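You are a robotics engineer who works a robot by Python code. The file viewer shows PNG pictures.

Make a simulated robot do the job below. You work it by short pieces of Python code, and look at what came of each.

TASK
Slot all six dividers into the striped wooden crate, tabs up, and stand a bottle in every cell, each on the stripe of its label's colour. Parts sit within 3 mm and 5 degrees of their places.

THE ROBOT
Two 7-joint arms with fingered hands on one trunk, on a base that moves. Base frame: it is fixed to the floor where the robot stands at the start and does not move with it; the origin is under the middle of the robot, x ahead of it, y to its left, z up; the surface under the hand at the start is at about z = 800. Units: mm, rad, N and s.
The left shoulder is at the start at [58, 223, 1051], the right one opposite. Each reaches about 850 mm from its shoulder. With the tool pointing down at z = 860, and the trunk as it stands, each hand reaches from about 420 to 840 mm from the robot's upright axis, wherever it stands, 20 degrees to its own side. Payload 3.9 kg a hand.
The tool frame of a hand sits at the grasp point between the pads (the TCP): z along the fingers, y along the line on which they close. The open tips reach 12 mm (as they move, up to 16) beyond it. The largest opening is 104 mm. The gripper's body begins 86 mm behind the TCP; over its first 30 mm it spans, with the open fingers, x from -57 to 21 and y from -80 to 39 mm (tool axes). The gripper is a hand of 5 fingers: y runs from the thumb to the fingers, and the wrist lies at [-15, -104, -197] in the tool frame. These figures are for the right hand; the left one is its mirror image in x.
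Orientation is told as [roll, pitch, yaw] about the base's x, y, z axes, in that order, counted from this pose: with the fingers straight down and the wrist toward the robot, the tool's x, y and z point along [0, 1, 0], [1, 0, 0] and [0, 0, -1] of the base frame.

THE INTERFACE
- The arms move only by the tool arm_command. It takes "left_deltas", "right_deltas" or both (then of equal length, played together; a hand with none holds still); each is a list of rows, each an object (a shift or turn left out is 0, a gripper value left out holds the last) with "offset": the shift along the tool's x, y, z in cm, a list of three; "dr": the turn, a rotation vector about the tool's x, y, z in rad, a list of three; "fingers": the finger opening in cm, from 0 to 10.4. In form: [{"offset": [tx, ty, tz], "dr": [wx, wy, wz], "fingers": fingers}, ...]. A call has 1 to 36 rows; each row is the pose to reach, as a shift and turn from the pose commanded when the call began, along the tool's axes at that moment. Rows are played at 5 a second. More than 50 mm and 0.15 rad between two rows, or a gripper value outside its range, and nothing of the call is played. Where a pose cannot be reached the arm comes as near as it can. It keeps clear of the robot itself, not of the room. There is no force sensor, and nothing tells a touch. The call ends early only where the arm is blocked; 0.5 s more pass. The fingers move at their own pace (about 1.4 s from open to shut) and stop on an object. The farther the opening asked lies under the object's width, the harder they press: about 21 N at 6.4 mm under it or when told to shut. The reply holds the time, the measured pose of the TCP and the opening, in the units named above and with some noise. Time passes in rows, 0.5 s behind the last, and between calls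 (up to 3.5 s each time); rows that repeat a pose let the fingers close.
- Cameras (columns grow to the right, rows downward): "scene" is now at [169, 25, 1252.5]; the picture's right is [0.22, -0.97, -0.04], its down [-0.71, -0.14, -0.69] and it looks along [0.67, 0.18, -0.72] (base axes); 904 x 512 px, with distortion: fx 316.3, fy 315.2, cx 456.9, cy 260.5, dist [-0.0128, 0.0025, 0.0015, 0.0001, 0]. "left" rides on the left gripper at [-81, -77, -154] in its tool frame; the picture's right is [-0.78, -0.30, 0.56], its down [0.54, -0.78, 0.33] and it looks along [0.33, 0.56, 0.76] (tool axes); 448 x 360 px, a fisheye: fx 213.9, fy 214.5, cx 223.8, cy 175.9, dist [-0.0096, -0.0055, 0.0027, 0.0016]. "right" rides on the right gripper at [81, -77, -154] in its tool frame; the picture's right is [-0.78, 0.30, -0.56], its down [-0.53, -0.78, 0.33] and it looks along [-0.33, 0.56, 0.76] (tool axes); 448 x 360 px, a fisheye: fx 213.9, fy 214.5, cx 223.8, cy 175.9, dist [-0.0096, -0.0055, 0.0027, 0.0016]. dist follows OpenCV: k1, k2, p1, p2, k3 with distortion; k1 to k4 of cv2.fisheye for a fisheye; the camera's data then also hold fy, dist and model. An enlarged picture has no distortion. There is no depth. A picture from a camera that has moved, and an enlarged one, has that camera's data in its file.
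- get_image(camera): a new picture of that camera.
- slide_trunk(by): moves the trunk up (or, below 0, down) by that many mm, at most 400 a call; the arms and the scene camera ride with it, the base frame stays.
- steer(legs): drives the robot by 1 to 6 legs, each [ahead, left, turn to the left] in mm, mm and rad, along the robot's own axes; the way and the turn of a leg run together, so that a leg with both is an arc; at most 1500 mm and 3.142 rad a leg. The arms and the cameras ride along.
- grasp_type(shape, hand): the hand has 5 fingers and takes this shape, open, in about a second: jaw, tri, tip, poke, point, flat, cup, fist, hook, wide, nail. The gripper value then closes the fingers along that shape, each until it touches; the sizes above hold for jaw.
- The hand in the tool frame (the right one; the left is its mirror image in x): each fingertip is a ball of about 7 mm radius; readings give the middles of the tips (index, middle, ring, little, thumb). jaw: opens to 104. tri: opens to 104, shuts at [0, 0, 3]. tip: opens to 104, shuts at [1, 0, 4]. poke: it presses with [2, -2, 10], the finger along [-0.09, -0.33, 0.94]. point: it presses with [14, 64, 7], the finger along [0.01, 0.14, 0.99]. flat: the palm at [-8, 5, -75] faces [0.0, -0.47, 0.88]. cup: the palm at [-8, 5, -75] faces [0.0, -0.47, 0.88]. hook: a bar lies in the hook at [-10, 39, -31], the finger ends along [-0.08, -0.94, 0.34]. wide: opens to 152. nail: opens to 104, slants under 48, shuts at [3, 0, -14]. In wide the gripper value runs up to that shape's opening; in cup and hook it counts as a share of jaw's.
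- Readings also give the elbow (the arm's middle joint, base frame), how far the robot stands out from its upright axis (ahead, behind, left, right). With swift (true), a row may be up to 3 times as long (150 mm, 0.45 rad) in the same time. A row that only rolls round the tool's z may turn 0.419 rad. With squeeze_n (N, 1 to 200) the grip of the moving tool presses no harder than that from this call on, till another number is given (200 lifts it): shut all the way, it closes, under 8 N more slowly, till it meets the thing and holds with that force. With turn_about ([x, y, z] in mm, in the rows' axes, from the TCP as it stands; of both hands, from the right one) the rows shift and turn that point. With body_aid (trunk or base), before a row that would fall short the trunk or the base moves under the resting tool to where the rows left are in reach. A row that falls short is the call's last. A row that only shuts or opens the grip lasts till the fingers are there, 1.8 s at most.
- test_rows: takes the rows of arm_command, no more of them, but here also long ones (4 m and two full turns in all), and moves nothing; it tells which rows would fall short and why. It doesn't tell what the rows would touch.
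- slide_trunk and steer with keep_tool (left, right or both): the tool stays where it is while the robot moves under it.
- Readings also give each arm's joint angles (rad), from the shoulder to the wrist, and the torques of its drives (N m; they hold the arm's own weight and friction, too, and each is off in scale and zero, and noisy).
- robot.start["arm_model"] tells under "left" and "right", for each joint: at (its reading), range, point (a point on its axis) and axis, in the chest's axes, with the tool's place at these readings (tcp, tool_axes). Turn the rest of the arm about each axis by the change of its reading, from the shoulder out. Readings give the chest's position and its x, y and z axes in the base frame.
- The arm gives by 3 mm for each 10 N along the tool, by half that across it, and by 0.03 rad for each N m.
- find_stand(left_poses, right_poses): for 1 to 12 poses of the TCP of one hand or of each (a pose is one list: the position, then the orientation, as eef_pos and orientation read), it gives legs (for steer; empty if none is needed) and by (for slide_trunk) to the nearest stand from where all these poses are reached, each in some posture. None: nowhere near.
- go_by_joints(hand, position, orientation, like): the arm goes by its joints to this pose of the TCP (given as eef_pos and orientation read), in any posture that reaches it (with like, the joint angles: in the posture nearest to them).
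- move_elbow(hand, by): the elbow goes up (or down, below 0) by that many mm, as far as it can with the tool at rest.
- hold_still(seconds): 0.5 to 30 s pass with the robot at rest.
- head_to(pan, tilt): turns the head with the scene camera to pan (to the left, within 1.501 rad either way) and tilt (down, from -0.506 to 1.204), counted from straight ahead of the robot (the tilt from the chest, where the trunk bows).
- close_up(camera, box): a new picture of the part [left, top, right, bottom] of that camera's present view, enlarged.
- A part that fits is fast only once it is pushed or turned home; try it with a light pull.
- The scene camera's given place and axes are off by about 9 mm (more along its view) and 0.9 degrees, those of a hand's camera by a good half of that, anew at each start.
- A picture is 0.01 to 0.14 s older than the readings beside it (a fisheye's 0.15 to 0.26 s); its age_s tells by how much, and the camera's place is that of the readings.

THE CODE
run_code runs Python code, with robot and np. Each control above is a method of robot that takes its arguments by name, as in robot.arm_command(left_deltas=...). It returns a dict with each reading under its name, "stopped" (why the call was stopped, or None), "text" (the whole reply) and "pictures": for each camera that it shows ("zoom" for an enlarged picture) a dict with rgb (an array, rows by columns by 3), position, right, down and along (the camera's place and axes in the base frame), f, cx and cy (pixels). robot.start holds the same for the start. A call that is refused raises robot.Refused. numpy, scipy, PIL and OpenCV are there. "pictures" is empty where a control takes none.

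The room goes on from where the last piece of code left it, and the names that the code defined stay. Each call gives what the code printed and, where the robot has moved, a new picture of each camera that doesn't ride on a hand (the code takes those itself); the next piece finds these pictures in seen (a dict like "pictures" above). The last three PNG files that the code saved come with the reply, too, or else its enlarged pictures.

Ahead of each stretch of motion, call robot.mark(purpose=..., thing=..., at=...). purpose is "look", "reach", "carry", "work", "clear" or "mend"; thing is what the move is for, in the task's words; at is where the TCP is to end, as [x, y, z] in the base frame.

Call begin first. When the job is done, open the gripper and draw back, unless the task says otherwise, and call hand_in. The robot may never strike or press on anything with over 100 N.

Request:
begin()

```text
The code runs in /workdir/runs/start0.
clock: 0.0
left_eef_pos: [395.5, 486.8, 1053.2]
left_orientation: [-0.001, 0.001, 0.0]
left_grip_width: 103.7
left_shape: jaw
left_fingertips: [[-6.0, 58.1, 3.1], [10.8, 58.4, 3.4], [28.9, 59.6, 0.0], [42.9, 56.7, -19.8], [0.2, -58.6, 2.0]]
left_joint angles: [0.473, 1.492, 0.471, 1.843, 1.532, -1.716, 0.239]
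left_joint torques: [4.02, 10.98, 4.43, -0.84, -0.19, 0.72, -0.06]
left_elbow: [78.9, 547.9, 1040.0]
right_eef_pos: [436.7, 24.6, 1079.3]
right_orientation: [-0.002, 0.001, 0.0]
right_grip_width: 103.7
right_shape: jaw
right_fingertips: [[7.1, 57.5, 3.3], [-10.6, 59.4, 3.9], [-27.7, 59.7, -0.4], [-42.9, 56.8, -18.7], [-0.2, -59.0, 2.4]]
right_joint angles: [2.094, 0.213, -1.192, 1.799, -1.791, 1.932, -1.649]
right_joint torques: [13.67, 0.84, 5.83, -2.15, -0.86, 0.03, 0.09]
right_elbow: [361.1, -274.2, 1169.2]
trunk travel left (down, up): [-175.0, 216.0]
robot x, y, heading: [0.1, -1.3, -0.0]
stands out: [512.0, 424.0, 613.0, 335.0]
chest position: [19.2, 3.0, 1056.4]
chest axes: [[0.9858, -0.0004, -0.1676], [0.0, 1.0, -0.0022], [0.1676, 0.0022, 0.9858]]
head pan, tilt: [0.23, 0.646]
at 0 s; pictures: scene
```

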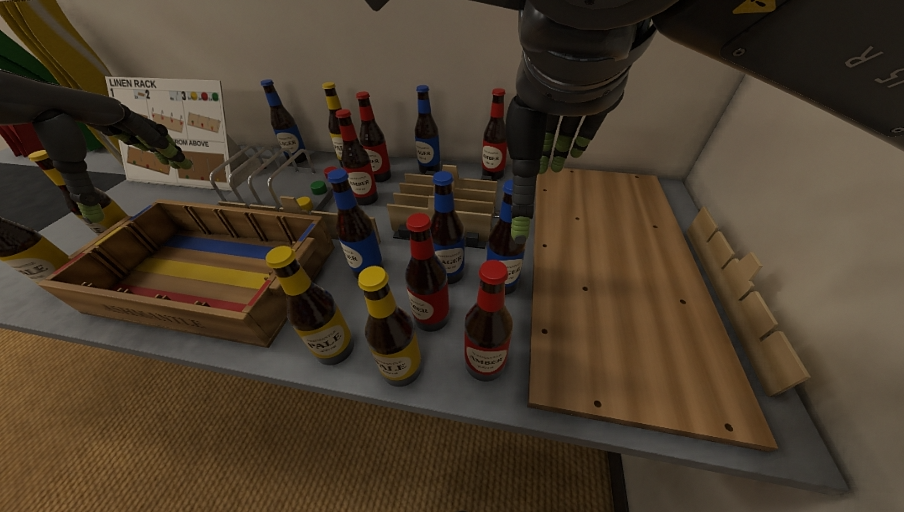

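```python
import os, json
from PIL import Image
print(os.getcwd())
s=robot.start
print({k:v for k,v in s.items() if k not in('pictures','text')})
p=s['pictures']['scene']
print({k:v for k,v in p.items() if k!='rgb'})
def save(p,name,sc=1):
    im=Image.fromarray(p['rgb'])
    if sc!=1: im=im.resize((int(im.width*sc),int(im.height*sc)),Image.LANCZOS)
    im.save(name)
z1=robot.close_up(camera='scene',box=[20,150,360,370])['pictures']['zoom']
save(z1,'z1.png')
z2=robot.close_up(camera='scene',box=[260,70,560,300])['pictures']['zoom']
save(z2,'z2.png')
z3=robot.close_up(camera='scene',box=[80,60,260,200])['pictures']['zoom']
save(z3,'z3.png')
print({k:v for k,v in z1.items() if k!='rgb'}, z1['rgb'].shape)
```

```text
/workdir/runs/start0
{'stopped': None, 'clock': 0.0, 'left_eef_pos': [395.5, 486.8, 1053.2], 'left_orientation': [-0.001, 0.001, 0.0], 'left_grip_width': 103.7, 'left_shape': 'jaw', 'left_fingertips': [[-6.0, 58.1, 3.1], [10.8, 58.4, 3.4], [28.9, 59.6, 0.0], [42.9, 56.7, -19.8], [0.2, -58.6, 2.0]], 'left_joint angles': [0.473, 1.492, 0.471, 1.843, 1.532, -1.716, 0.239], 'left_joint torques': [4.02, 10.98, 4.43, -0.84, -0.19, 0.72, -0.06], 'left_elbow': [78.9, 547.9, 1040.0], 'right_eef_pos': [436.7, 24.6, 1079.3], 'right_orientation': [-0.002, 0.001, 0.0], 'right_grip_width': 103.7, 'right_shape': 'jaw', 'right_fingertips': [[7.1, 57.5, 3.3], [-10.6, 59.4, 3.9], [-27.7, 59.7, -0.4], [-42.9, 56.8, -18.7], [-0.2, -59.0, 2.4]], 'right_joint angles': [2.094, 0.213, -1.192, 1.799, -1.791, 1.932, -1.649], 'right_joint torques': [13.67, 0.84, 5.83, -2.15, -0.86, 0.03, 0.09], 'right_elbow': [361.1, -274.2, 1169.2], 'trunk travel left (down, up)': [-175.0, 216.0], 'robot x, y, heading': [0.1, -1.3, -0.0], 'stands out': [512.0, 424.0, 613.0, 335.0], 'chest position': [19.2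, 3.0, 1056.4], 'chest axes': [[0.9858, -0.0004, -0.1676], [0.0, 1.0, -0.0022], [0.1676, 0.0022, 0.9858]], 'head pan, tilt': [0.23, 0.646], 'arm_model': {'left': {'at': [0.47351, 1.49208, 0.47106, 1.84394, 1.5331, -1.71636, 0.23841], 'range': [[-1.15192, 2.96706], [-0.40143, 2.56563], [-2.56563, 2.56563], [0.03491, 2.51327], [-2.86234, 2.86234], [-2.00713, 2.00713], [-3.00197, 3.00197]], 'point': [[38.7, 151.2, 0.8], [38.6, 220.7, 1.0], [42.1, 318.7, -5.7], [62.0, 548.0, -5.0], [119.5, 544.6, 75.2], [233.5, 496.1, 239.3], [273.5, 496.2, 201.6]], 'axis': [[0.0004, -1.0, -0.0022], [0.8894, -0.0007, 0.4571], [-0.0356, -0.9971, 0.0677], [0.8097, -0.0685, -0.5828], [-0.5545, 0.236, -0.798], [-0.1616, -0.9712, -0.175], [-0.7273, -0.0026, 0.6863]], 'slides': [False, False, False, False, False, False, False], 'tcp': [369.6, 481.7, 62.4], 'tool_axes': [[-0.0005, 1.0, 0.0033], [0.9858, -0.0001, 0.1678], [0.1678, 0.0034, -0.9858]]}, 'right': {'at': [2.09422, 0.21363, -1.19119, 1.79926, -1.79036, 1.9319, -1.65021], 'range': [[-1.15192, 2.96706], [-0.40143, 2.56563], [-2.56563, 2.56563], [0.03491, 2.51327], [-2.86234, 2.86234], [-2.00713, 2.00713], [-3.00197, 3.00197]], 'point': [[38.8, -155.9, 0.1], [38.8, -225.4, 0.0], [122.0, -246.3, 48.0], [315.6, -276.9, 168.6], [312.1, -186.9, 209.0], [269.6, 4.7, 270.6], [309.6, 4.8, 232.9]], 'axis': [[0.0004, -1.0, -0.0022], [0.5008, 0.0021, -0.8656], [0.846, -0.2128, 0.4889], [-0.533, -0.3639, 0.7638], [-0.2066, 0.9314, 0.2996], [-0.6846, 0.0811, -0.7243], [0.7269, 0.0028, -0.6867]], 'slides': [False, False, False, False, False, False, False], 'tcp': [405.5, 20.3, 93.7], 'tool_axes': [[-0.0008, 1.0, 0.0032], [0.9859, 0.0002, 0.1672], [0.1672, 0.0033, -0.9859]]}}}
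{'position': array([ 169. ,   25. , 1252.5]), 'right': array([ 0.2249, -0.9737, -0.0361]), 'down': array([-0.7117, -0.1389, -0.6886]), 'along': array([ 0.6655,  0.1806, -0.7242]), 'f': 316.3, 'cx': 456.9, 'cy': 260.5, 'fy': 315.2, 'dist': array([-0.0128,  0.0025,  0.0015,  0.0001,  0.    ]), 'model': 'radial', 'age_s': 0.122}
{'position': array([ 169. ,   25. , 1252.5]), 'right': array([ 0.2249, -0.9737, -0.0361]), 'down': array([-0.7117, -0.1389, -0.6886]), 'along': array([ 0.6655,  0.1806, -0.7242]), 'f': 722.7, 'cx': 1070.8, 'cy': 260.1, 'age_s': 0.122} (513, 904, 3)
at 0 s; pictures: z1.png, z2.png, z3.png
```

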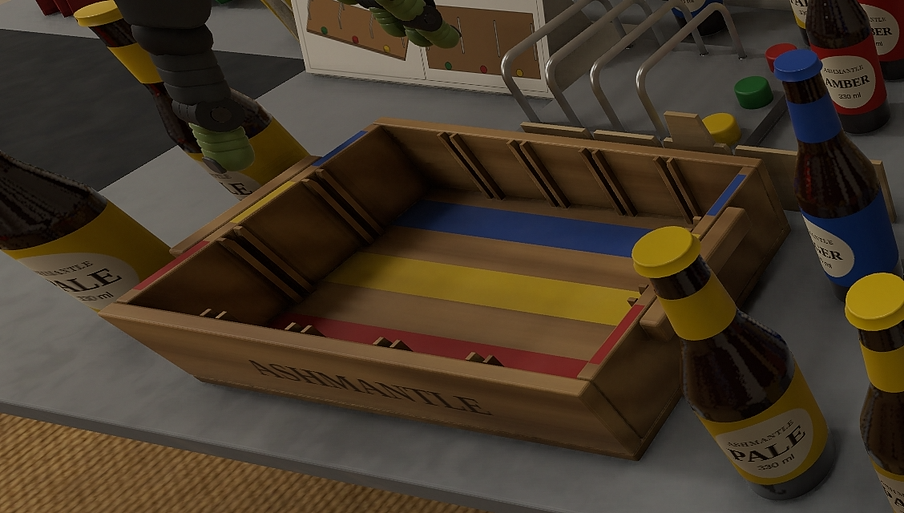

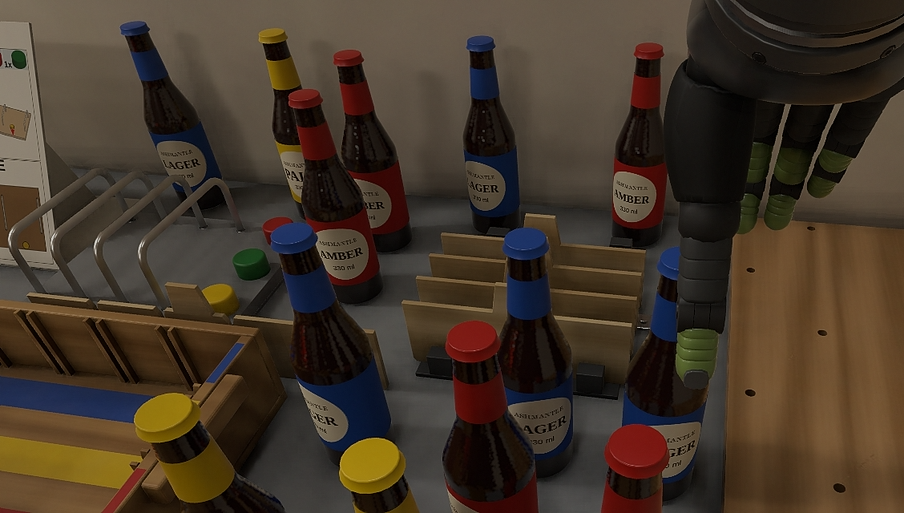

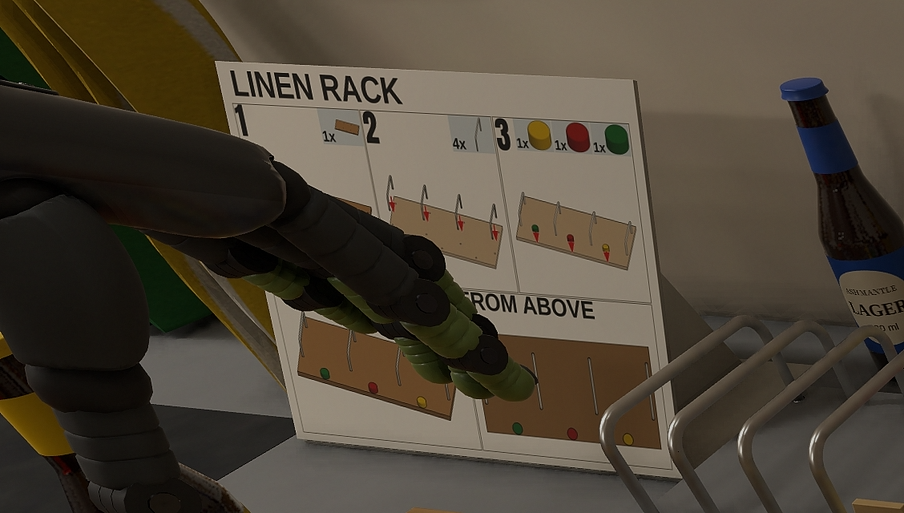

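```python
z1=robot.close_up(camera='scene',box=[660,180,840,420])['pictures']['zoom']
save(z1,'z1.png')
l=robot.get_image(camera='left')['pictures']['left']
r=robot.get_image(camera='right')['pictures']['right']
save(l,'l.png',2);save(r,'r.png',2)
print({k:v for k,v in l.items() if k!='rgb'})
print({k:v for k,v in r.items() if k!='rgb'})
L0,R0=l,r
S0=robot.get_image(camera='scene')['pictures']['scene']
```

```text
{'position': array([ 318. ,  404.4, 1206.6]), 'right': array([-0.2965, -0.776 , -0.5567]), 'down': array([-0.7769,  0.535 , -0.3319]), 'along': array([ 0.5554,  0.3341, -0.7615]), 'f': 213.9, 'cx': 223.8, 'cy': 175.9, 'fy': 214.5, 'dist': array([-0.0096, -0.0055,  0.0027,  0.0016]), 'model': 'fisheye', 'age_s': 0.202}
{'position': array([ 360.7,  107.3, 1235.6]), 'right': array([ 0.2972, -0.7753,  0.5573]), 'down': array([-0.7772, -0.5354, -0.3305]), 'along': array([ 0.5547, -0.3349, -0.7617]), 'f': 213.9, 'cx': 223.8, 'cy': 175.9, 'fy': 214.5, 'dist': array([-0.0096, -0.0055,  0.0027,  0.0016]), 'model': 'fisheye', 'age_s': 0.161}
at 0 s; pictures: z1.png, l.png, r.png
```

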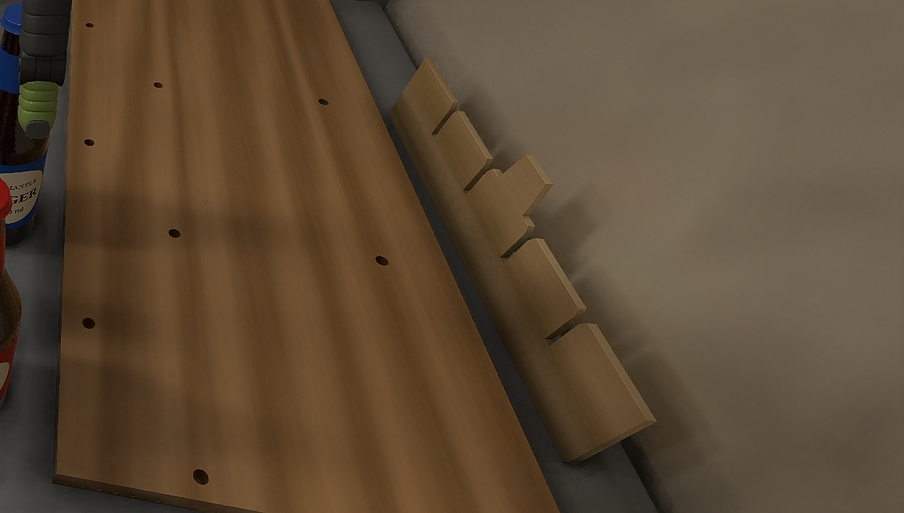

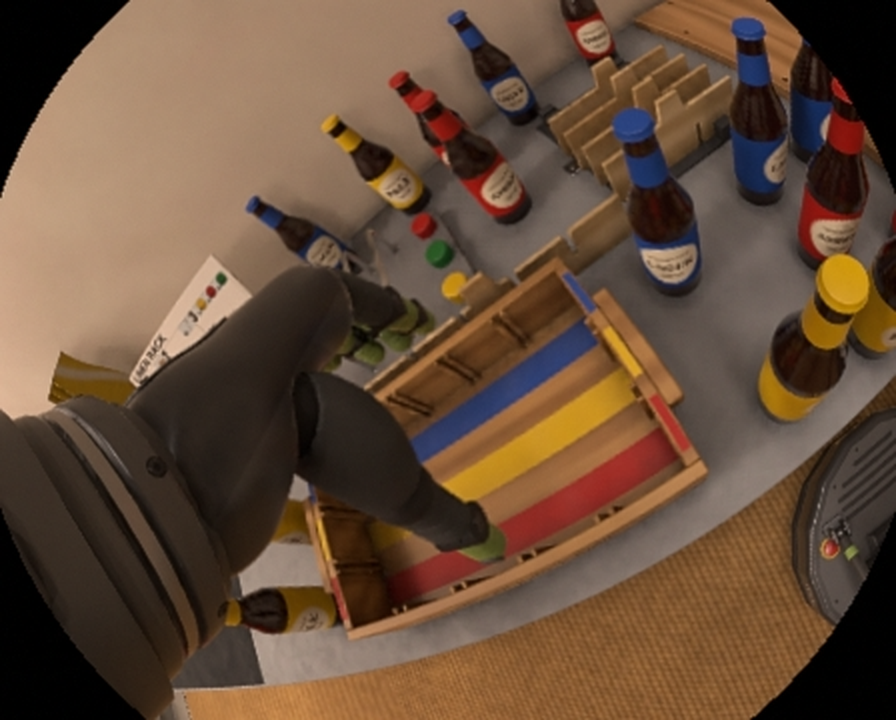

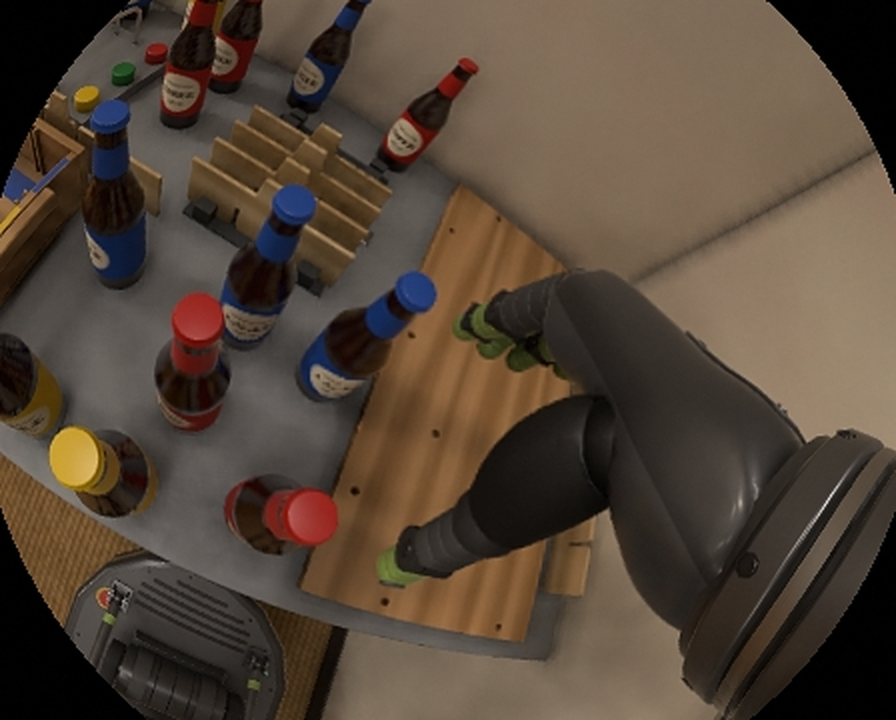

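```python
helpers = r'''
import numpy as np, cv2
from PIL import Image, ImageDraw
from scipy.spatial.transform import Rotation as Rot
def camR(c):
    M=np.array([c['right'],c['down'],c['along']],float)
    U,_,Vt=np.linalg.svd(M); return U@Vt   # world->cam
def proj(c,P):
    P=np.atleast_2d(np.array(P,float))
    q=(P-np.array(c['position']))@camR(c).T
    fx=c['f']; fy=c.get('fy',fx); m=c.get('model',None)
    if m=='fisheye':
        r=np.hypot(q[:,0],q[:,1]); th=np.arctan2(r,q[:,2]); k=c['dist']
        td=th*(1+k[0]*th**2+k[1]*th**4+k[2]*th**6+k[3]*th**8)
        s=td/np.maximum(r,1e-9); x=q[:,0]*s; y=q[:,1]*s
    else:
        x=q[:,0]/q[:,2]; y=q[:,1]/q[:,2]
        if m=='radial':
            k1,k2,p1,p2,k3=c['dist']; r2=x*x+y*y; d=1+k1*r2+k2*r2**2+k3*r2**3
            x,y=x*d+2*p1*x*y+p2*(r2+2*x*x), y*d+p1*(r2+2*y*y)+2*p2*x*y
    return np.c_[c['cx']+fx*x, c['cy']+fy*y]
def ray(c,uv):
    uv=np.atleast_2d(np.array(uv,float))
    fx=c['f']; fy=c.get('fy',fx); m=c.get('model',None)
    x=(uv[:,0]-c['cx'])/fx; y=(uv[:,1]-c['cy'])/fy
    if m=='fisheye':
        td=np.hypot(x,y); th=td.copy(); k=c['dist']
        for i in range(20): th=td/(1+k[0]*th**2+k[1]*th**4+k[2]*th**6+k[3]*th**8)
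        s=np.sin(th)/np.maximum(td,1e-9); d=np.c_[x*s,y*s,np.cos(th)]
    else:
        if m=='radial':
            k1,k2,p1,p2,k3=c['dist']; x0,y0=x.copy(),y.copy()
            for i in range(30):
                r2=x*x+y*y; dd=1+k1*r2+k2*r2**2+k3*r2**3
                x,y=(x0-2*p1*x*y-p2*(r2+2*x*x))/dd,(y0-p1*(r2+2*y*y)-2*p2*x*y)/dd
        d=np.c_[x,y,np.ones_like(x)]; d/=np.linalg.norm(d,axis=1)[:,None]
    return d@camR(c)
def onz(c,uv,z):
    d=ray(c,uv); o=np.array(c['position'],float)
    t=(z-o[2])/d[:,2]; r=o+d*t[:,None]
    return r[0] if len(r)==1 else r
def tri(obs):
    A=np.zeros((3,3)); b=np.zeros(3)
    for c,uv in obs:
        d=ray(c,uv)[0]; M=np.eye(3)-np.outer(d,d); A+=M; b+=M@np.array(c['position'],float)
    P=np.linalg.solve(A,b)
    res=[np.linalg.norm(np.cross(ray(c,uv)[0],P-np.array(c['position']))) for c,uv in obs]
    return P,np.round(res,1)
def save(p,name,sc=1,gain=1.0,box=None):
    a=p['rgb'] if isinstance(p,dict) else p
    if gain!=1.0: a=(255*(a/255.)**(1/gain)).clip(0,255).astype(np.uint8)
    im=Image.fromarray(a)
    if box: im=im.crop(box)
    if sc!=1: im=im.resize((int(im.width*sc),int(im.height*sc)),Image.LANCZOS)
    im.save(name)
'''
open('helpers.py','w').write(helpers)
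exec(helpers)
np.set_printoptions(precision=1,suppress=True,linewidth=160)
def zoom(cam,box):
    return robot.close_up(camera=cam,box=[int(b) for b in box])['pictures']['zoom']
Za=zoom('scene',[30,190,200,320]);save(Za,'z1.png',gain=1.5)
Zb=zoom('scene',[180,180,390,350]);save(Zb,'z2.png',gain=1.5)
Zc=zoom('scene',[370,155,520,260]);save(Zc,'z3.png',gain=1.5)
print(Za['rgb'].shape,Zb['rgb'].shape,Zc['rgb'].shape)
```

```text
(513, 904, 3) (513, 904, 3) (513, 904, 3)
at 0 s; pictures: z1.png, z2.png, z3.png
```

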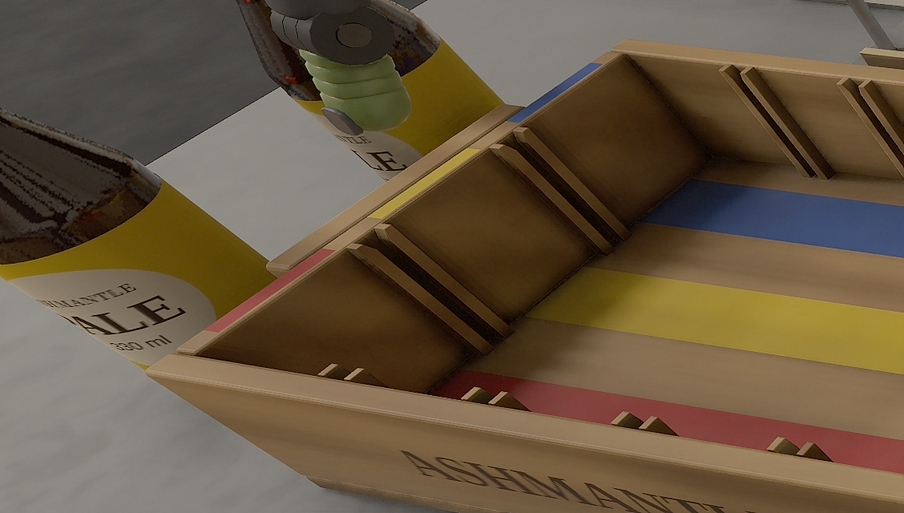

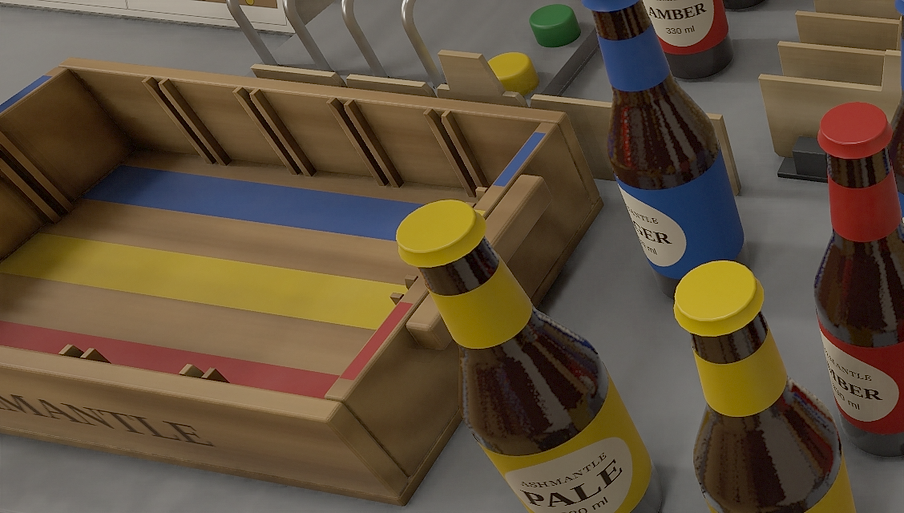

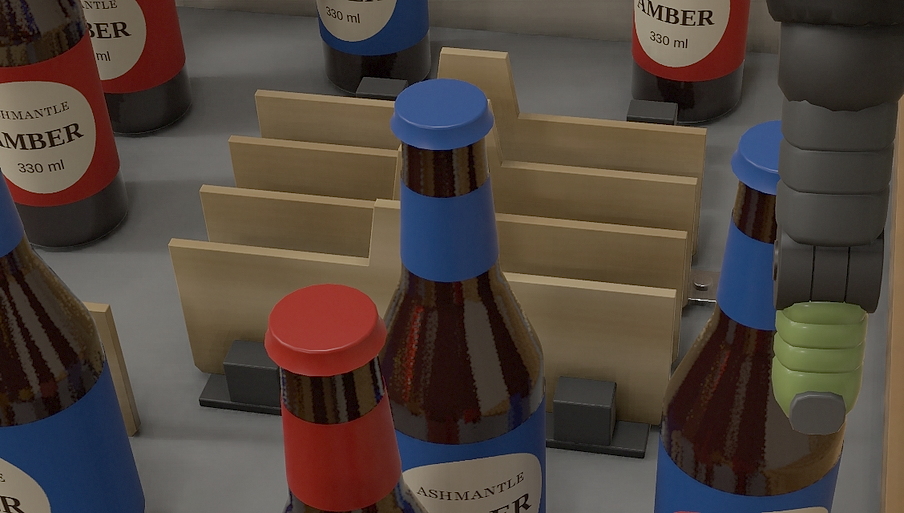

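```python
ZL1=zoom('left',[140,100,370,330]);save(ZL1,'z1.png',gain=1.2)
ZL2=zoom('left',[200,0,448,180]);save(ZL2,'z2.png',gain=1.2)
ZR1=zoom('right',[0,0,250,200]);save(ZR1,'z3.png',gain=1.2)
for z in (ZL1,ZL2,ZR1): print({k:v for k,v in z.items() if k!='rgb'},z['rgb'].shape)
```

```text
{'position': array([ 318. ,  404.4, 1206.6]), 'right': array([-0.3, -0.8, -0.6]), 'down': array([-0.8,  0.5, -0.3]), 'along': array([ 0.6,  0.3, -0.8]), 'f': 280.4, 'cx': 145.1, 'cy': 127.9, 'age_s': 0.202} (448, 448, 3)
{'position': array([ 318. ,  404.4, 1206.6]), 'right': array([-0.3, -0.8, -0.6]), 'down': array([-0.8,  0.5, -0.3]), 'along': array([ 0.6,  0.3, -0.8]), 'f': 195.4, 'cx': 28.9, 'cy': 418.8, 'age_s': 0.202} (448, 448, 3)
{'position': array([ 360.7,  107.3, 1235.6]), 'right': array([ 0.3, -0.8,  0.6]), 'down': array([-0.8, -0.5, -0.3]), 'along': array([ 0.6, -0.3, -0.8]), 'f': 191.7, 'cx': 410.9, 'cy': 410.9, 'age_s': 0.161} (448, 448, 3)
at 0 s; pictures: z1.png, z2.png, z3.png
```

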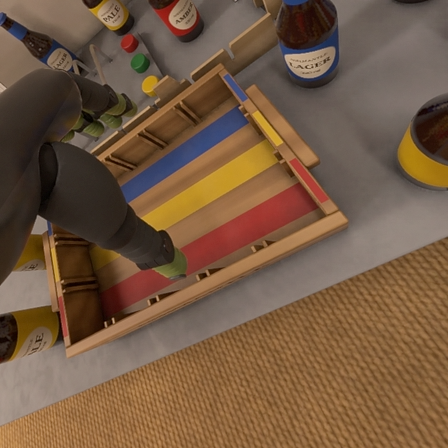

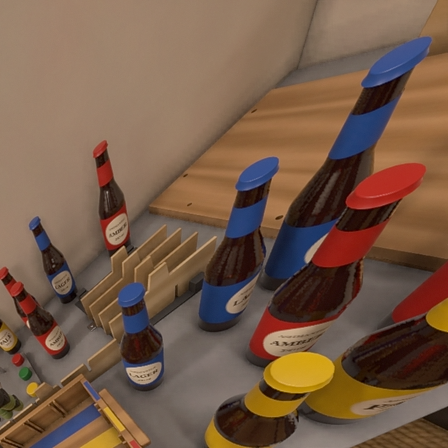

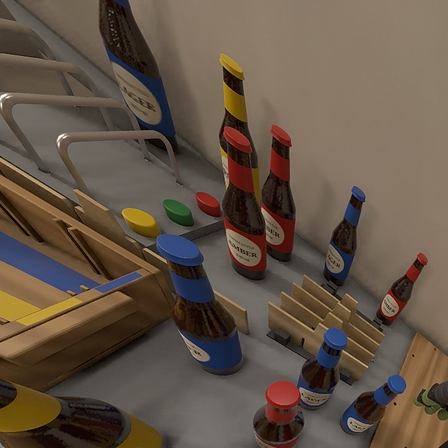

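```python
h=lambda u,v:((u+.5)/2-.5,(v+.5)/2-.5)
caps={
'Y1':[(S0,(280,257)),(L0,h(843,281))],
'Y2':[(S0,(373,278)),(R0,h(76,457))],
'R1':[(S0,(418,222)),(R0,h(198,319))],
'R2':[(S0,(493,272)),(R0,h(311,516))],
'B1':[(S0,(338,175)),(R0,h(110,115)),(L0,h(633,124))],
'B2':[(S0,(443,178)),(R0,h(293,203)),(L0,h(748,29))],
'B3':[(S0,(512,187)),(R0,h(415,291))],
'R3':[(S0,(343,113)),(L0,h(425,101))],
'R4':[(S0,(362,94)),(L0,h(399,79))],
'Y3':[(S0,(328,85)),(L0,h(330,123))],
'B4':[(S0,(267,82)),(L0,h(253,204))],
'B5':[(S0,(423,88)),(L0,h(456,17))],
'R5':[(S0,(498,91)),(R0,h(468,66))],
}
for k,o in caps.items(): print(k,*tri(o))
print('crate')
print('front left',*tri([(Za,(146,372)),(ZL1,(67,356))]))
print('front right',*tri([(Zb,(327,419)),(ZL1,(348,224))]))
print('back right',*tri([(Zb,(567,112)),(ZL1,(223,65))]))
for n,c,uv in [('FRbottom',Zb,(404,504)),('BRbottom',Zb,(600,207)),('FLb',Za,(322,486))]:
    print(n,onz(c,uv,800))
```

```text
Y1 [ 364.9  284.5 1004.8] [0.9 0.9]
Y2 [ 349.7  166.8 1011.8] [3.6 3.6]
R1 [ 450.9  152.1 1004.4] [3.4 3.4]
R2 [ 387.3   46.5 1004.9] [0.4 0.4]
B1 [ 529.7  306.5 1009. ] [7.4 6.9 0.9]
B2 [ 561.   150.6 1001.4] [4.8 5.2 1. ]
B3 [566.7  44.4 992.7] [0.4 0.4]
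R3 [ 766.6  414.5 1000.1] [1. 1.]
R4 [ 876.1  422.5 1000.1] [1. 1.]
Y3 [932.5 541.8 998.8] [0.5 0.5]
B4 [943.  728.3 996. ] [2.1 2.1]
B5 [950.9 298.9 995.3] [0.9 0.9]
R5 [1102.   136.5  944.1] [0.7 0.7]
crate
front left [320.8 753.3 895.6] [0.9 0.9]
front right [338.4 392.6 880.9] [1.5 1.5]
back right [577.2 403.  874.9] [3.4 3.4]
FRbottom [338.6 392.8 800. ]
BRbottom [570.3 400.4 800. ]
FLb [326.  779.6 800. ]
at 0 s; pictures: none, as the robot has not moved
```

```python
def zoomat(cam,base,P,wpx,hpx=None):
    uv=proj(base,P)[0]
    H,W=base['rgb'].shape[:2]
    if hpx is None: hpx=wpx*(512/904 if cam=='scene' else 1)
    l=np.clip(uv[0]-wpx/2,0,W-wpx); t=np.clip(uv[1]-hpx/2,0,H-hpx)
    return zoom(cam,[l,t,l+wpx,t+hpx])
def tile(ps,name,cols=2,gain=1.3,sc=1):
    ims=[(255*((p['rgb'] if isinstance(p,dict) else p)/255.)**(1/gain)).astype(np.uint8) for p in ps]
    H=max(i.shape[0] for i in ims);W=max(i.shape[1] for i in ims)
    rows=(len(ims)+cols-1)//cols
    out=np.zeros((H*rows,W*cols,3),np.uint8)
    for k,i in enumerate(ims): out[(k//cols)*H:(k//cols)*H+i.shape[0],(k%cols)*W:(k%cols)*W+i.shape[1]]=i
    save(out,name,sc)
Zd=zoom('scene',[690,320,840,405]); Ze=zoom('scene',[660,195,810,280])
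tile([Ze,Zd],'z1.png',cols=1,gain=1.5)
ZR2=zoom('right',[245,250,325,330]); ZR3=zoom('right',[0,30,100,130])
ZL3=zoom('left',[250,70,330,150]); ZL4=zoom('left',[175,120,265,210])
tile([ZR2,ZR3,ZL3,ZL4],'z2.png')
Zf=zoom('scene',[240,180,390,265]); save(Zf,'z3.png',gain=1.5)
```

```text
at 0 s; pictures: z1.png, z2.png, z3.png
```

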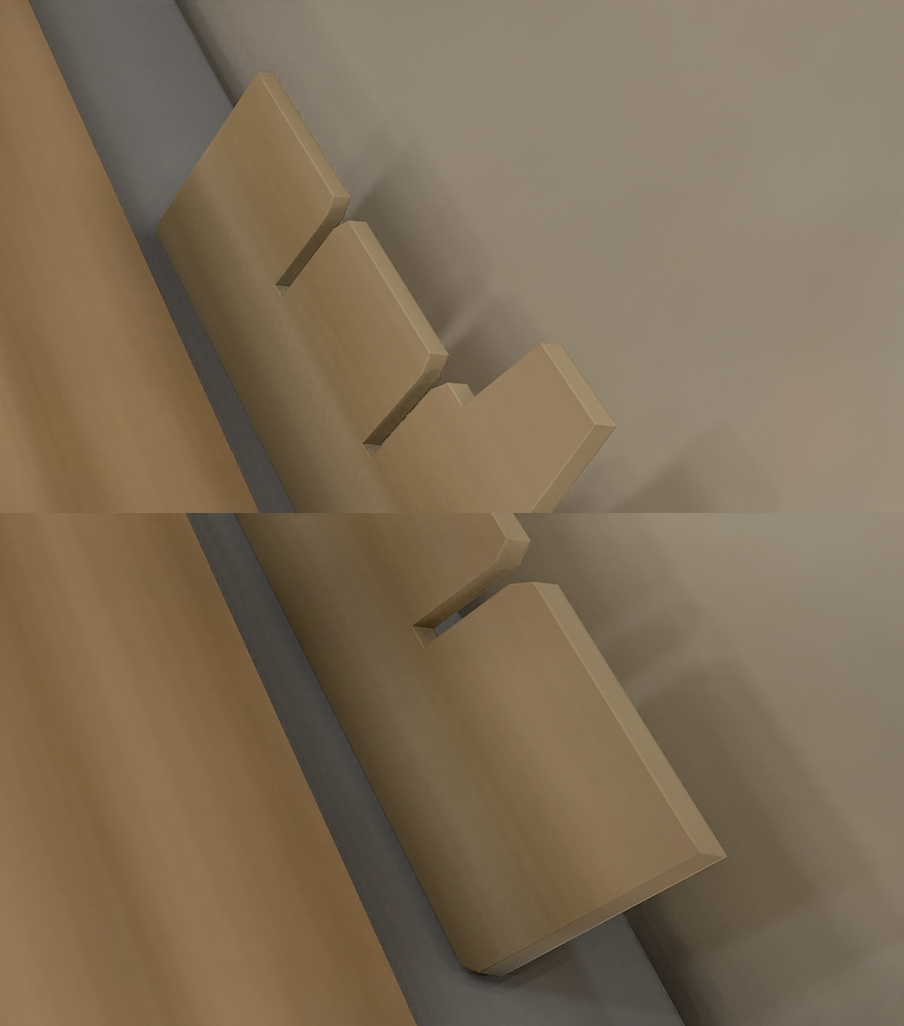

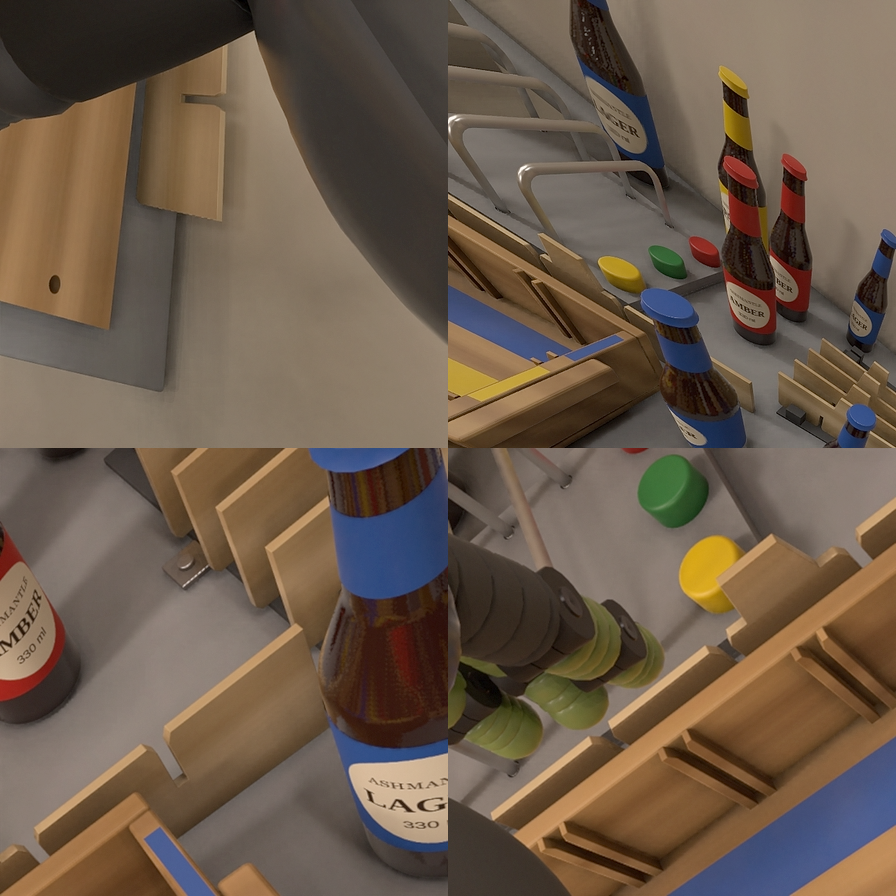

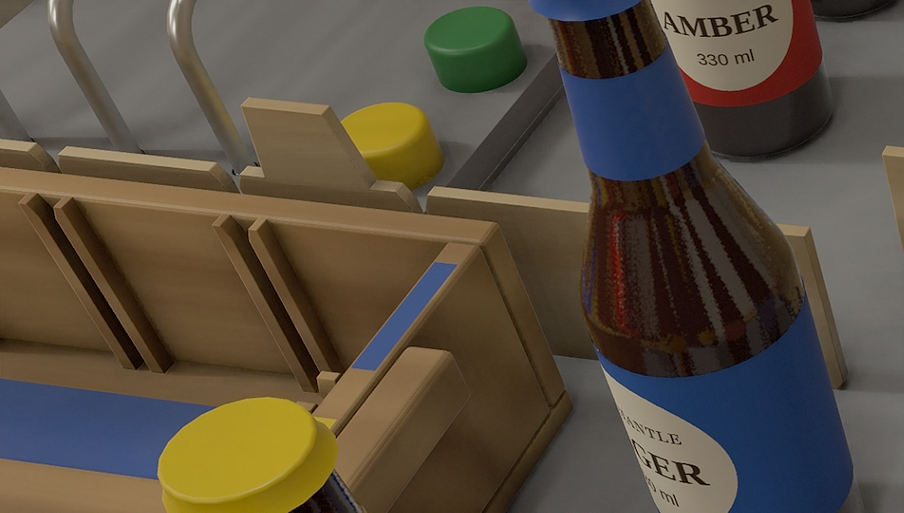

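```python
import time
t=time.time()
class View:
    """a set of pictures from one camera pose; can be resampled"""
    def __init__(s,cam,base=None,rd=None):
        s.cam=cam
        r=robot.get_image(camera=cam)
        s.base=r['pictures'][cam]; s.rd={k:v for k,v in r.items() if k not in('pictures','text')}
        s.tiles=[]
    def add(s,box):
        z=zoom(s.cam,box); s.tiles.append(z); return z
    def cover(s,box,w=None):
        if s.cam=='scene': w=w or 150; h=w*512/904
        else: w=w or 76; h=w
        H,W=s.base['rgb'].shape[:2]
        l,t,r,b=max(box[0],0),max(box[1],0),min(box[2],W),min(box[3],H)
        nx=max(1,int(np.ceil((r-l-4)/(w-4))));ny=max(1,int(np.ceil((b-t-4)/(h-4))))
        for i in range(nx):
            for j in range(ny):
                x=l+(r-l-w)*(i/(nx-1) if nx>1 else .5); y=t+(b-t-h)*(j/(ny-1) if ny>1 else .5)
                x=np.clip(x,0,W-w);y=np.clip(y,0,H-h)
                try: s.add([x,y,x+w,y+h])
                except Exception as e: pass
    def coverP(s,Ps,m=12,w=None):
        uv=proj(s.base,Ps); s.cover([uv[:,0].min()-m,uv[:,1].min()-m,uv[:,0].max()+m,uv[:,1].max()+m],w)
VS0=View('scene'); print(VS0.rd.keys())
VS0.cover([0,70,850,450]); print(len(VS0.tiles),time.time()-t)
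VL0=View('left'); VL0.cover([100,0,448,330]); print(len(VL0.tiles),time.time()-t)
VR0=View('right'); VR0.cover([0,0,320,340]); print(len(VR0.tiles),time.time()-t)
print(VS0.base['position'],VL0.base['position'],VR0.base['position'])
print(VS0.rd)
print([round(t['f']) for t in VS0.tiles],[round(t['f']) for t in VL0.tiles])
```

```text
dict_keys(['stopped', 'taken'])
30 29.867793321609497
25 44.992254972457886
25 61.889568567276
[ 169.    25.  1252.5] [ 318.   404.4 1206.6] [ 360.7  107.3 1235.6]
{'stopped': None, 'taken': ''}
[1846, 1845, 1847, 1851, 1855, 1857, 1862, 1868, 1870, 1868, 1884, 1880, 1893, 1895, 1884, 1893, 1887, 1899, 1900, 1891, 1873, 1871, 1883, 1885, 1878, 1848, 1850, 1854, 1859, 1860] [559, 872, 1010, 931, 679, 723, 1054, 1214, 1138, 848, 653, 989, 1148, 1085, 778, 460, 698, 842, 758, 568, 295, 232, 442, 217, 267]
at 0 s; pictures: 102_zoom.png, 103_zoom.png, 104_zoom.png
```

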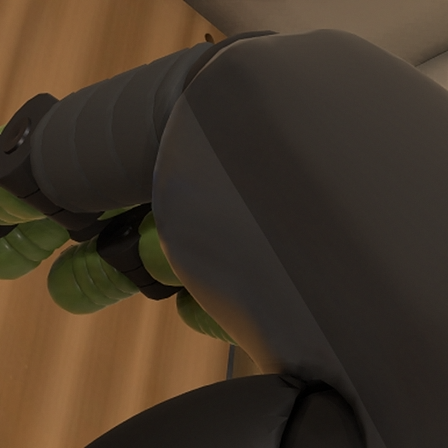

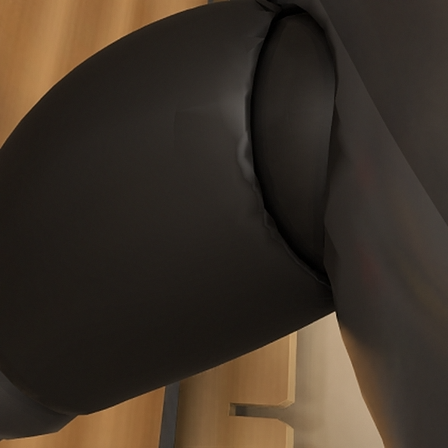

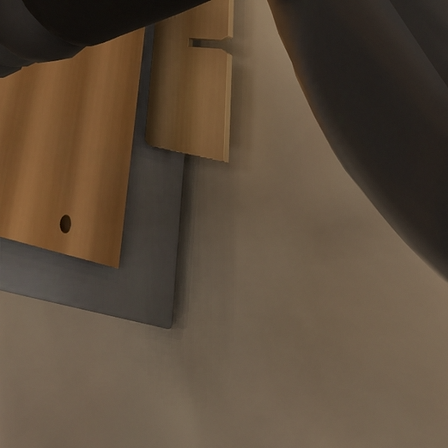

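```python
helpers2=r'''
from PIL import ImageFont
from scipy.optimize import least_squares
MOUNT={k:np.zeros(6) for k in('scene','left','right')}  # t (cam axes), rotvec (cam axes)
def corrected(c,cam,extra=None,mount=None):
    m=(MOUNT[cam] if mount is None else mount)
    if extra is not None: m=m+extra
    R=camR(c); R2=Rot.from_rotvec(m[3:]).as_matrix().T@R
    d=dict(c); d['position']=np.array(c['position'],float)+R.T@m[:3]
    d['right'],d['down'],d['along']=R2
    return d
def vcam(v): return corrected(v.base,v.cam,getattr(v,'extra',None))
def sample_dirs(v,D):
    """D: HxWx3 directions in the camera frame"""
    H,W=D.shape[:2]; Dn=D.reshape(-1,3); Dn=Dn/np.linalg.norm(Dn,axis=1)[:,None]
    c0=dict(v.base); c0.update(position=np.zeros(3),right=[1,0,0],down=[0,1,0],along=[0,0,1])
    uv=proj(c0,Dn)
    if v.cam=='scene': uv[Dn[:,2]<0.1]=-10
    uv=uv.astype(np.float32).reshape(H,W,2)
    out=cv2.remap(v.base['rgb'],uv[...,0],uv[...,1],cv2.INTER_CUBIC)
    best=np.zeros((H,W))
    z=np.maximum(D[...,2],1e-6)
    for t in v.tiles:
        u=(t['cx']+t['f']*D[...,0]/z).astype(np.float32); w=(t['cy']+t['f']*D[...,1]/z).astype(np.float32)
        h_,w_=t['rgb'].shape[:2]
        marg=np.minimum(np.minimum(u,w_-1-u),np.minimum(w,h_-1-w))
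        sc=np.where(marg>1.5,t['f']*(1+np.minimum(marg,200)*1e-3),0)
        m=sc>best
        if m.any():
            im=cv2.remap(t['rgb'],np.clip(u,-5,5000),np.clip(w,-5,5000),cv2.INTER_CUBIC); out[m]=im[m]; best[m]=sc[m]
    return out
def cut(v,P,size,W=400,H=None,up=(0,0,1)):
    H=H or W
    c=vcam(v); o=c['position']; a=np.array(P,float)-o; dist=np.linalg.norm(a); a/=dist
    up=np.array(up,float)
    if abs(a@up)>0.97: up=np.array([1.,0,0])
    r=np.cross(a,up); r/=np.linalg.norm(r); d=np.cross(a,r)
    f=W*dist/size
    u,w=np.meshgrid(np.arange(W),np.arange(H))
    Dw=((u-W/2)/f)[...,None]*r+((w-H/2)/f)[...,None]*d+a
    Rc=camR(c)
    out=dict(position=o,right=r,down=d,along=a,f=f,cx=W/2,cy=H/2,view=v,Rc=Rc)
    out['rgb']=sample_dirs(v,Dw@Rc.T)
    return out
def ortho(v,O,ex,ey,wmm,hmm,ppm=2):
    """plane picture: centre O, ex to the right, ey downward"""
    c=vcam(v); W=int(wmm*ppm);H=int(hmm*ppm)
    u,w=np.meshgrid(np.arange(W),np.arange(H))
    P=np.array(O,float)+((u-W/2)/ppm)[...,None]*np.array(ex,float)+((w-H/2)/ppm)[...,None]*np.array(ey,float)
    return dict(rgb=sample_dirs(v,(P-c['position'])@camR(c).T),O=np.array(O,float),ex=np.array(ex,float),ey=np.array(ey,float),ppm=ppm,W=W,H=H,view=v,Rc=camR(c),position=c['position'],isortho=True)
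def opt(c,uv): return c['O']+(uv[0]-c['W']/2)/c['ppm']*c['ex']+(uv[1]-c['H']/2)/c['ppm']*c['ey']
def cproj(c,P):
    if c.get('isortho'):
        P=np.atleast_2d(np.array(P,float)); n=np.cross(c['ex'],c['ey']); d=P-c['position']
        Q=c['position']+d*(((c['O']-c['position'])@n)/(d@n))[:,None]-c['O']
        return np.c_[Q@c['ex']*c['ppm']+c['W']/2,Q@c['ey']*c['ppm']+c['H']/2]
    return proj(c,P)
def camdir(c,uv):
    if c.get('isortho'): d=opt(c,uv)-c['position']; d/=np.linalg.norm(d)
    else: d=ray(c,uv)[0]
    return c['Rc']@d
FONT=ImageFont.load_default()
LAST={}
def sheet(cs,name,cols=3,gain=1.3,labels=None,segs=None,pts=None,auto=True):
    H=max(c['rgb'].shape[0] for c in cs);W=max(c['rgb'].shape[1] for c in cs)
    cols=min(cols,len(cs)); rows=(len(cs)+cols-1)//cols
    out=Image.new('RGB',(W*cols,H*rows))
    for k,c in enumerate(cs):
        a=c['rgb']/255.
        if auto: a=a/max(np.percentile(a,99.5),.25)*.95
        im=Image.fromarray((255*a.clip(0,1)**(1/gain)).astype(np.uint8)); d=ImageDraw.Draw(im)
        if segs is not None:
            for sg in segs:
                col=sg[2] if len(sg)>2 else (0,255,255)
                uv=cproj(c,[sg[0],sg[1]])
                if np.abs(uv).max()<2e4: d.line([tuple(uv[0]),tuple(uv[1])],fill=col,width=1)
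        if pts is not None and len(pts):
            for uv in cproj(c,pts):
                x,y=uv
                if abs(x)<1e4 and abs(y)<1e4:
                    for a_,b_ in((-7,-2),(2,7)):
                        d.line([(x+a_,y),(x+b_,y)],fill=(0,255,0)); d.line([(x,y+a_),(x,y+b_)],fill=(0,255,0))
        if labels: d.text((4,2),str(labels[k]),fill=(255,255,0),font=FONT)
        d.rectangle([0,0,im.width-1,im.height-1],outline=(255,255,255))
        out.paste(im,((k%cols)*W,(k//cols)*H))
    out.save(name); LAST[name]=(list(cs),cols,W,H)
def click(name,x,y):
    cs,cols,W,H=LAST[name]; c=cs[int(y//H)*cols+int(x//W)]
    return (c['view'],camdir(c,(x%W,y%H)))
def wray(ob):
    c=vcam(ob[0]); return c['position'],camR(c).T@ob[1]
def tri2(obs):
    A=np.zeros((3,3)); b=np.zeros(3); rs=[wray(o) for o in obs]
    for o,d in rs: M=np.eye(3)-np.outer(d,d); A+=M; b+=M@o
    P=np.linalg.solve(A,b)
    return P,np.round([np.linalg.norm(np.cross(d,P-o)) for o,d in rs],1)
def hitz(ob,z):
    o,d=wray(ob); return o+d*(z-o[2])/d[2]
def hitplane(ob,P,n):
    o,d=wray(ob); return o+d*((np.array(P)-o)@n)/(d@n)
'''
open('helpers2.py','w').write(helpers2)
exec(helpers2)
VS0.name='S0';VL0.name='L0';VR0.name='R0'
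V3=[VS0,VL0,VR0]
sheet([cut(v,P,s) for P,s in [((570,410,878),90),((345,400,880),90),((605,470,880),110)] for v in V3],'a.png')
sheet([cut(v,P,s) for P,s in [((700,270,850),140),((690,200,860),160),((730,480,830),170)] for v in V3],'b.png')
sheet([cut(v,P,s) for P,s in [((530,306,1005),70),((561,150,1001),70),((766,414,1000),70)] for v in V3],'c.png')
```

```text
at 0 s; pictures: a.png, b.png, c.png
```

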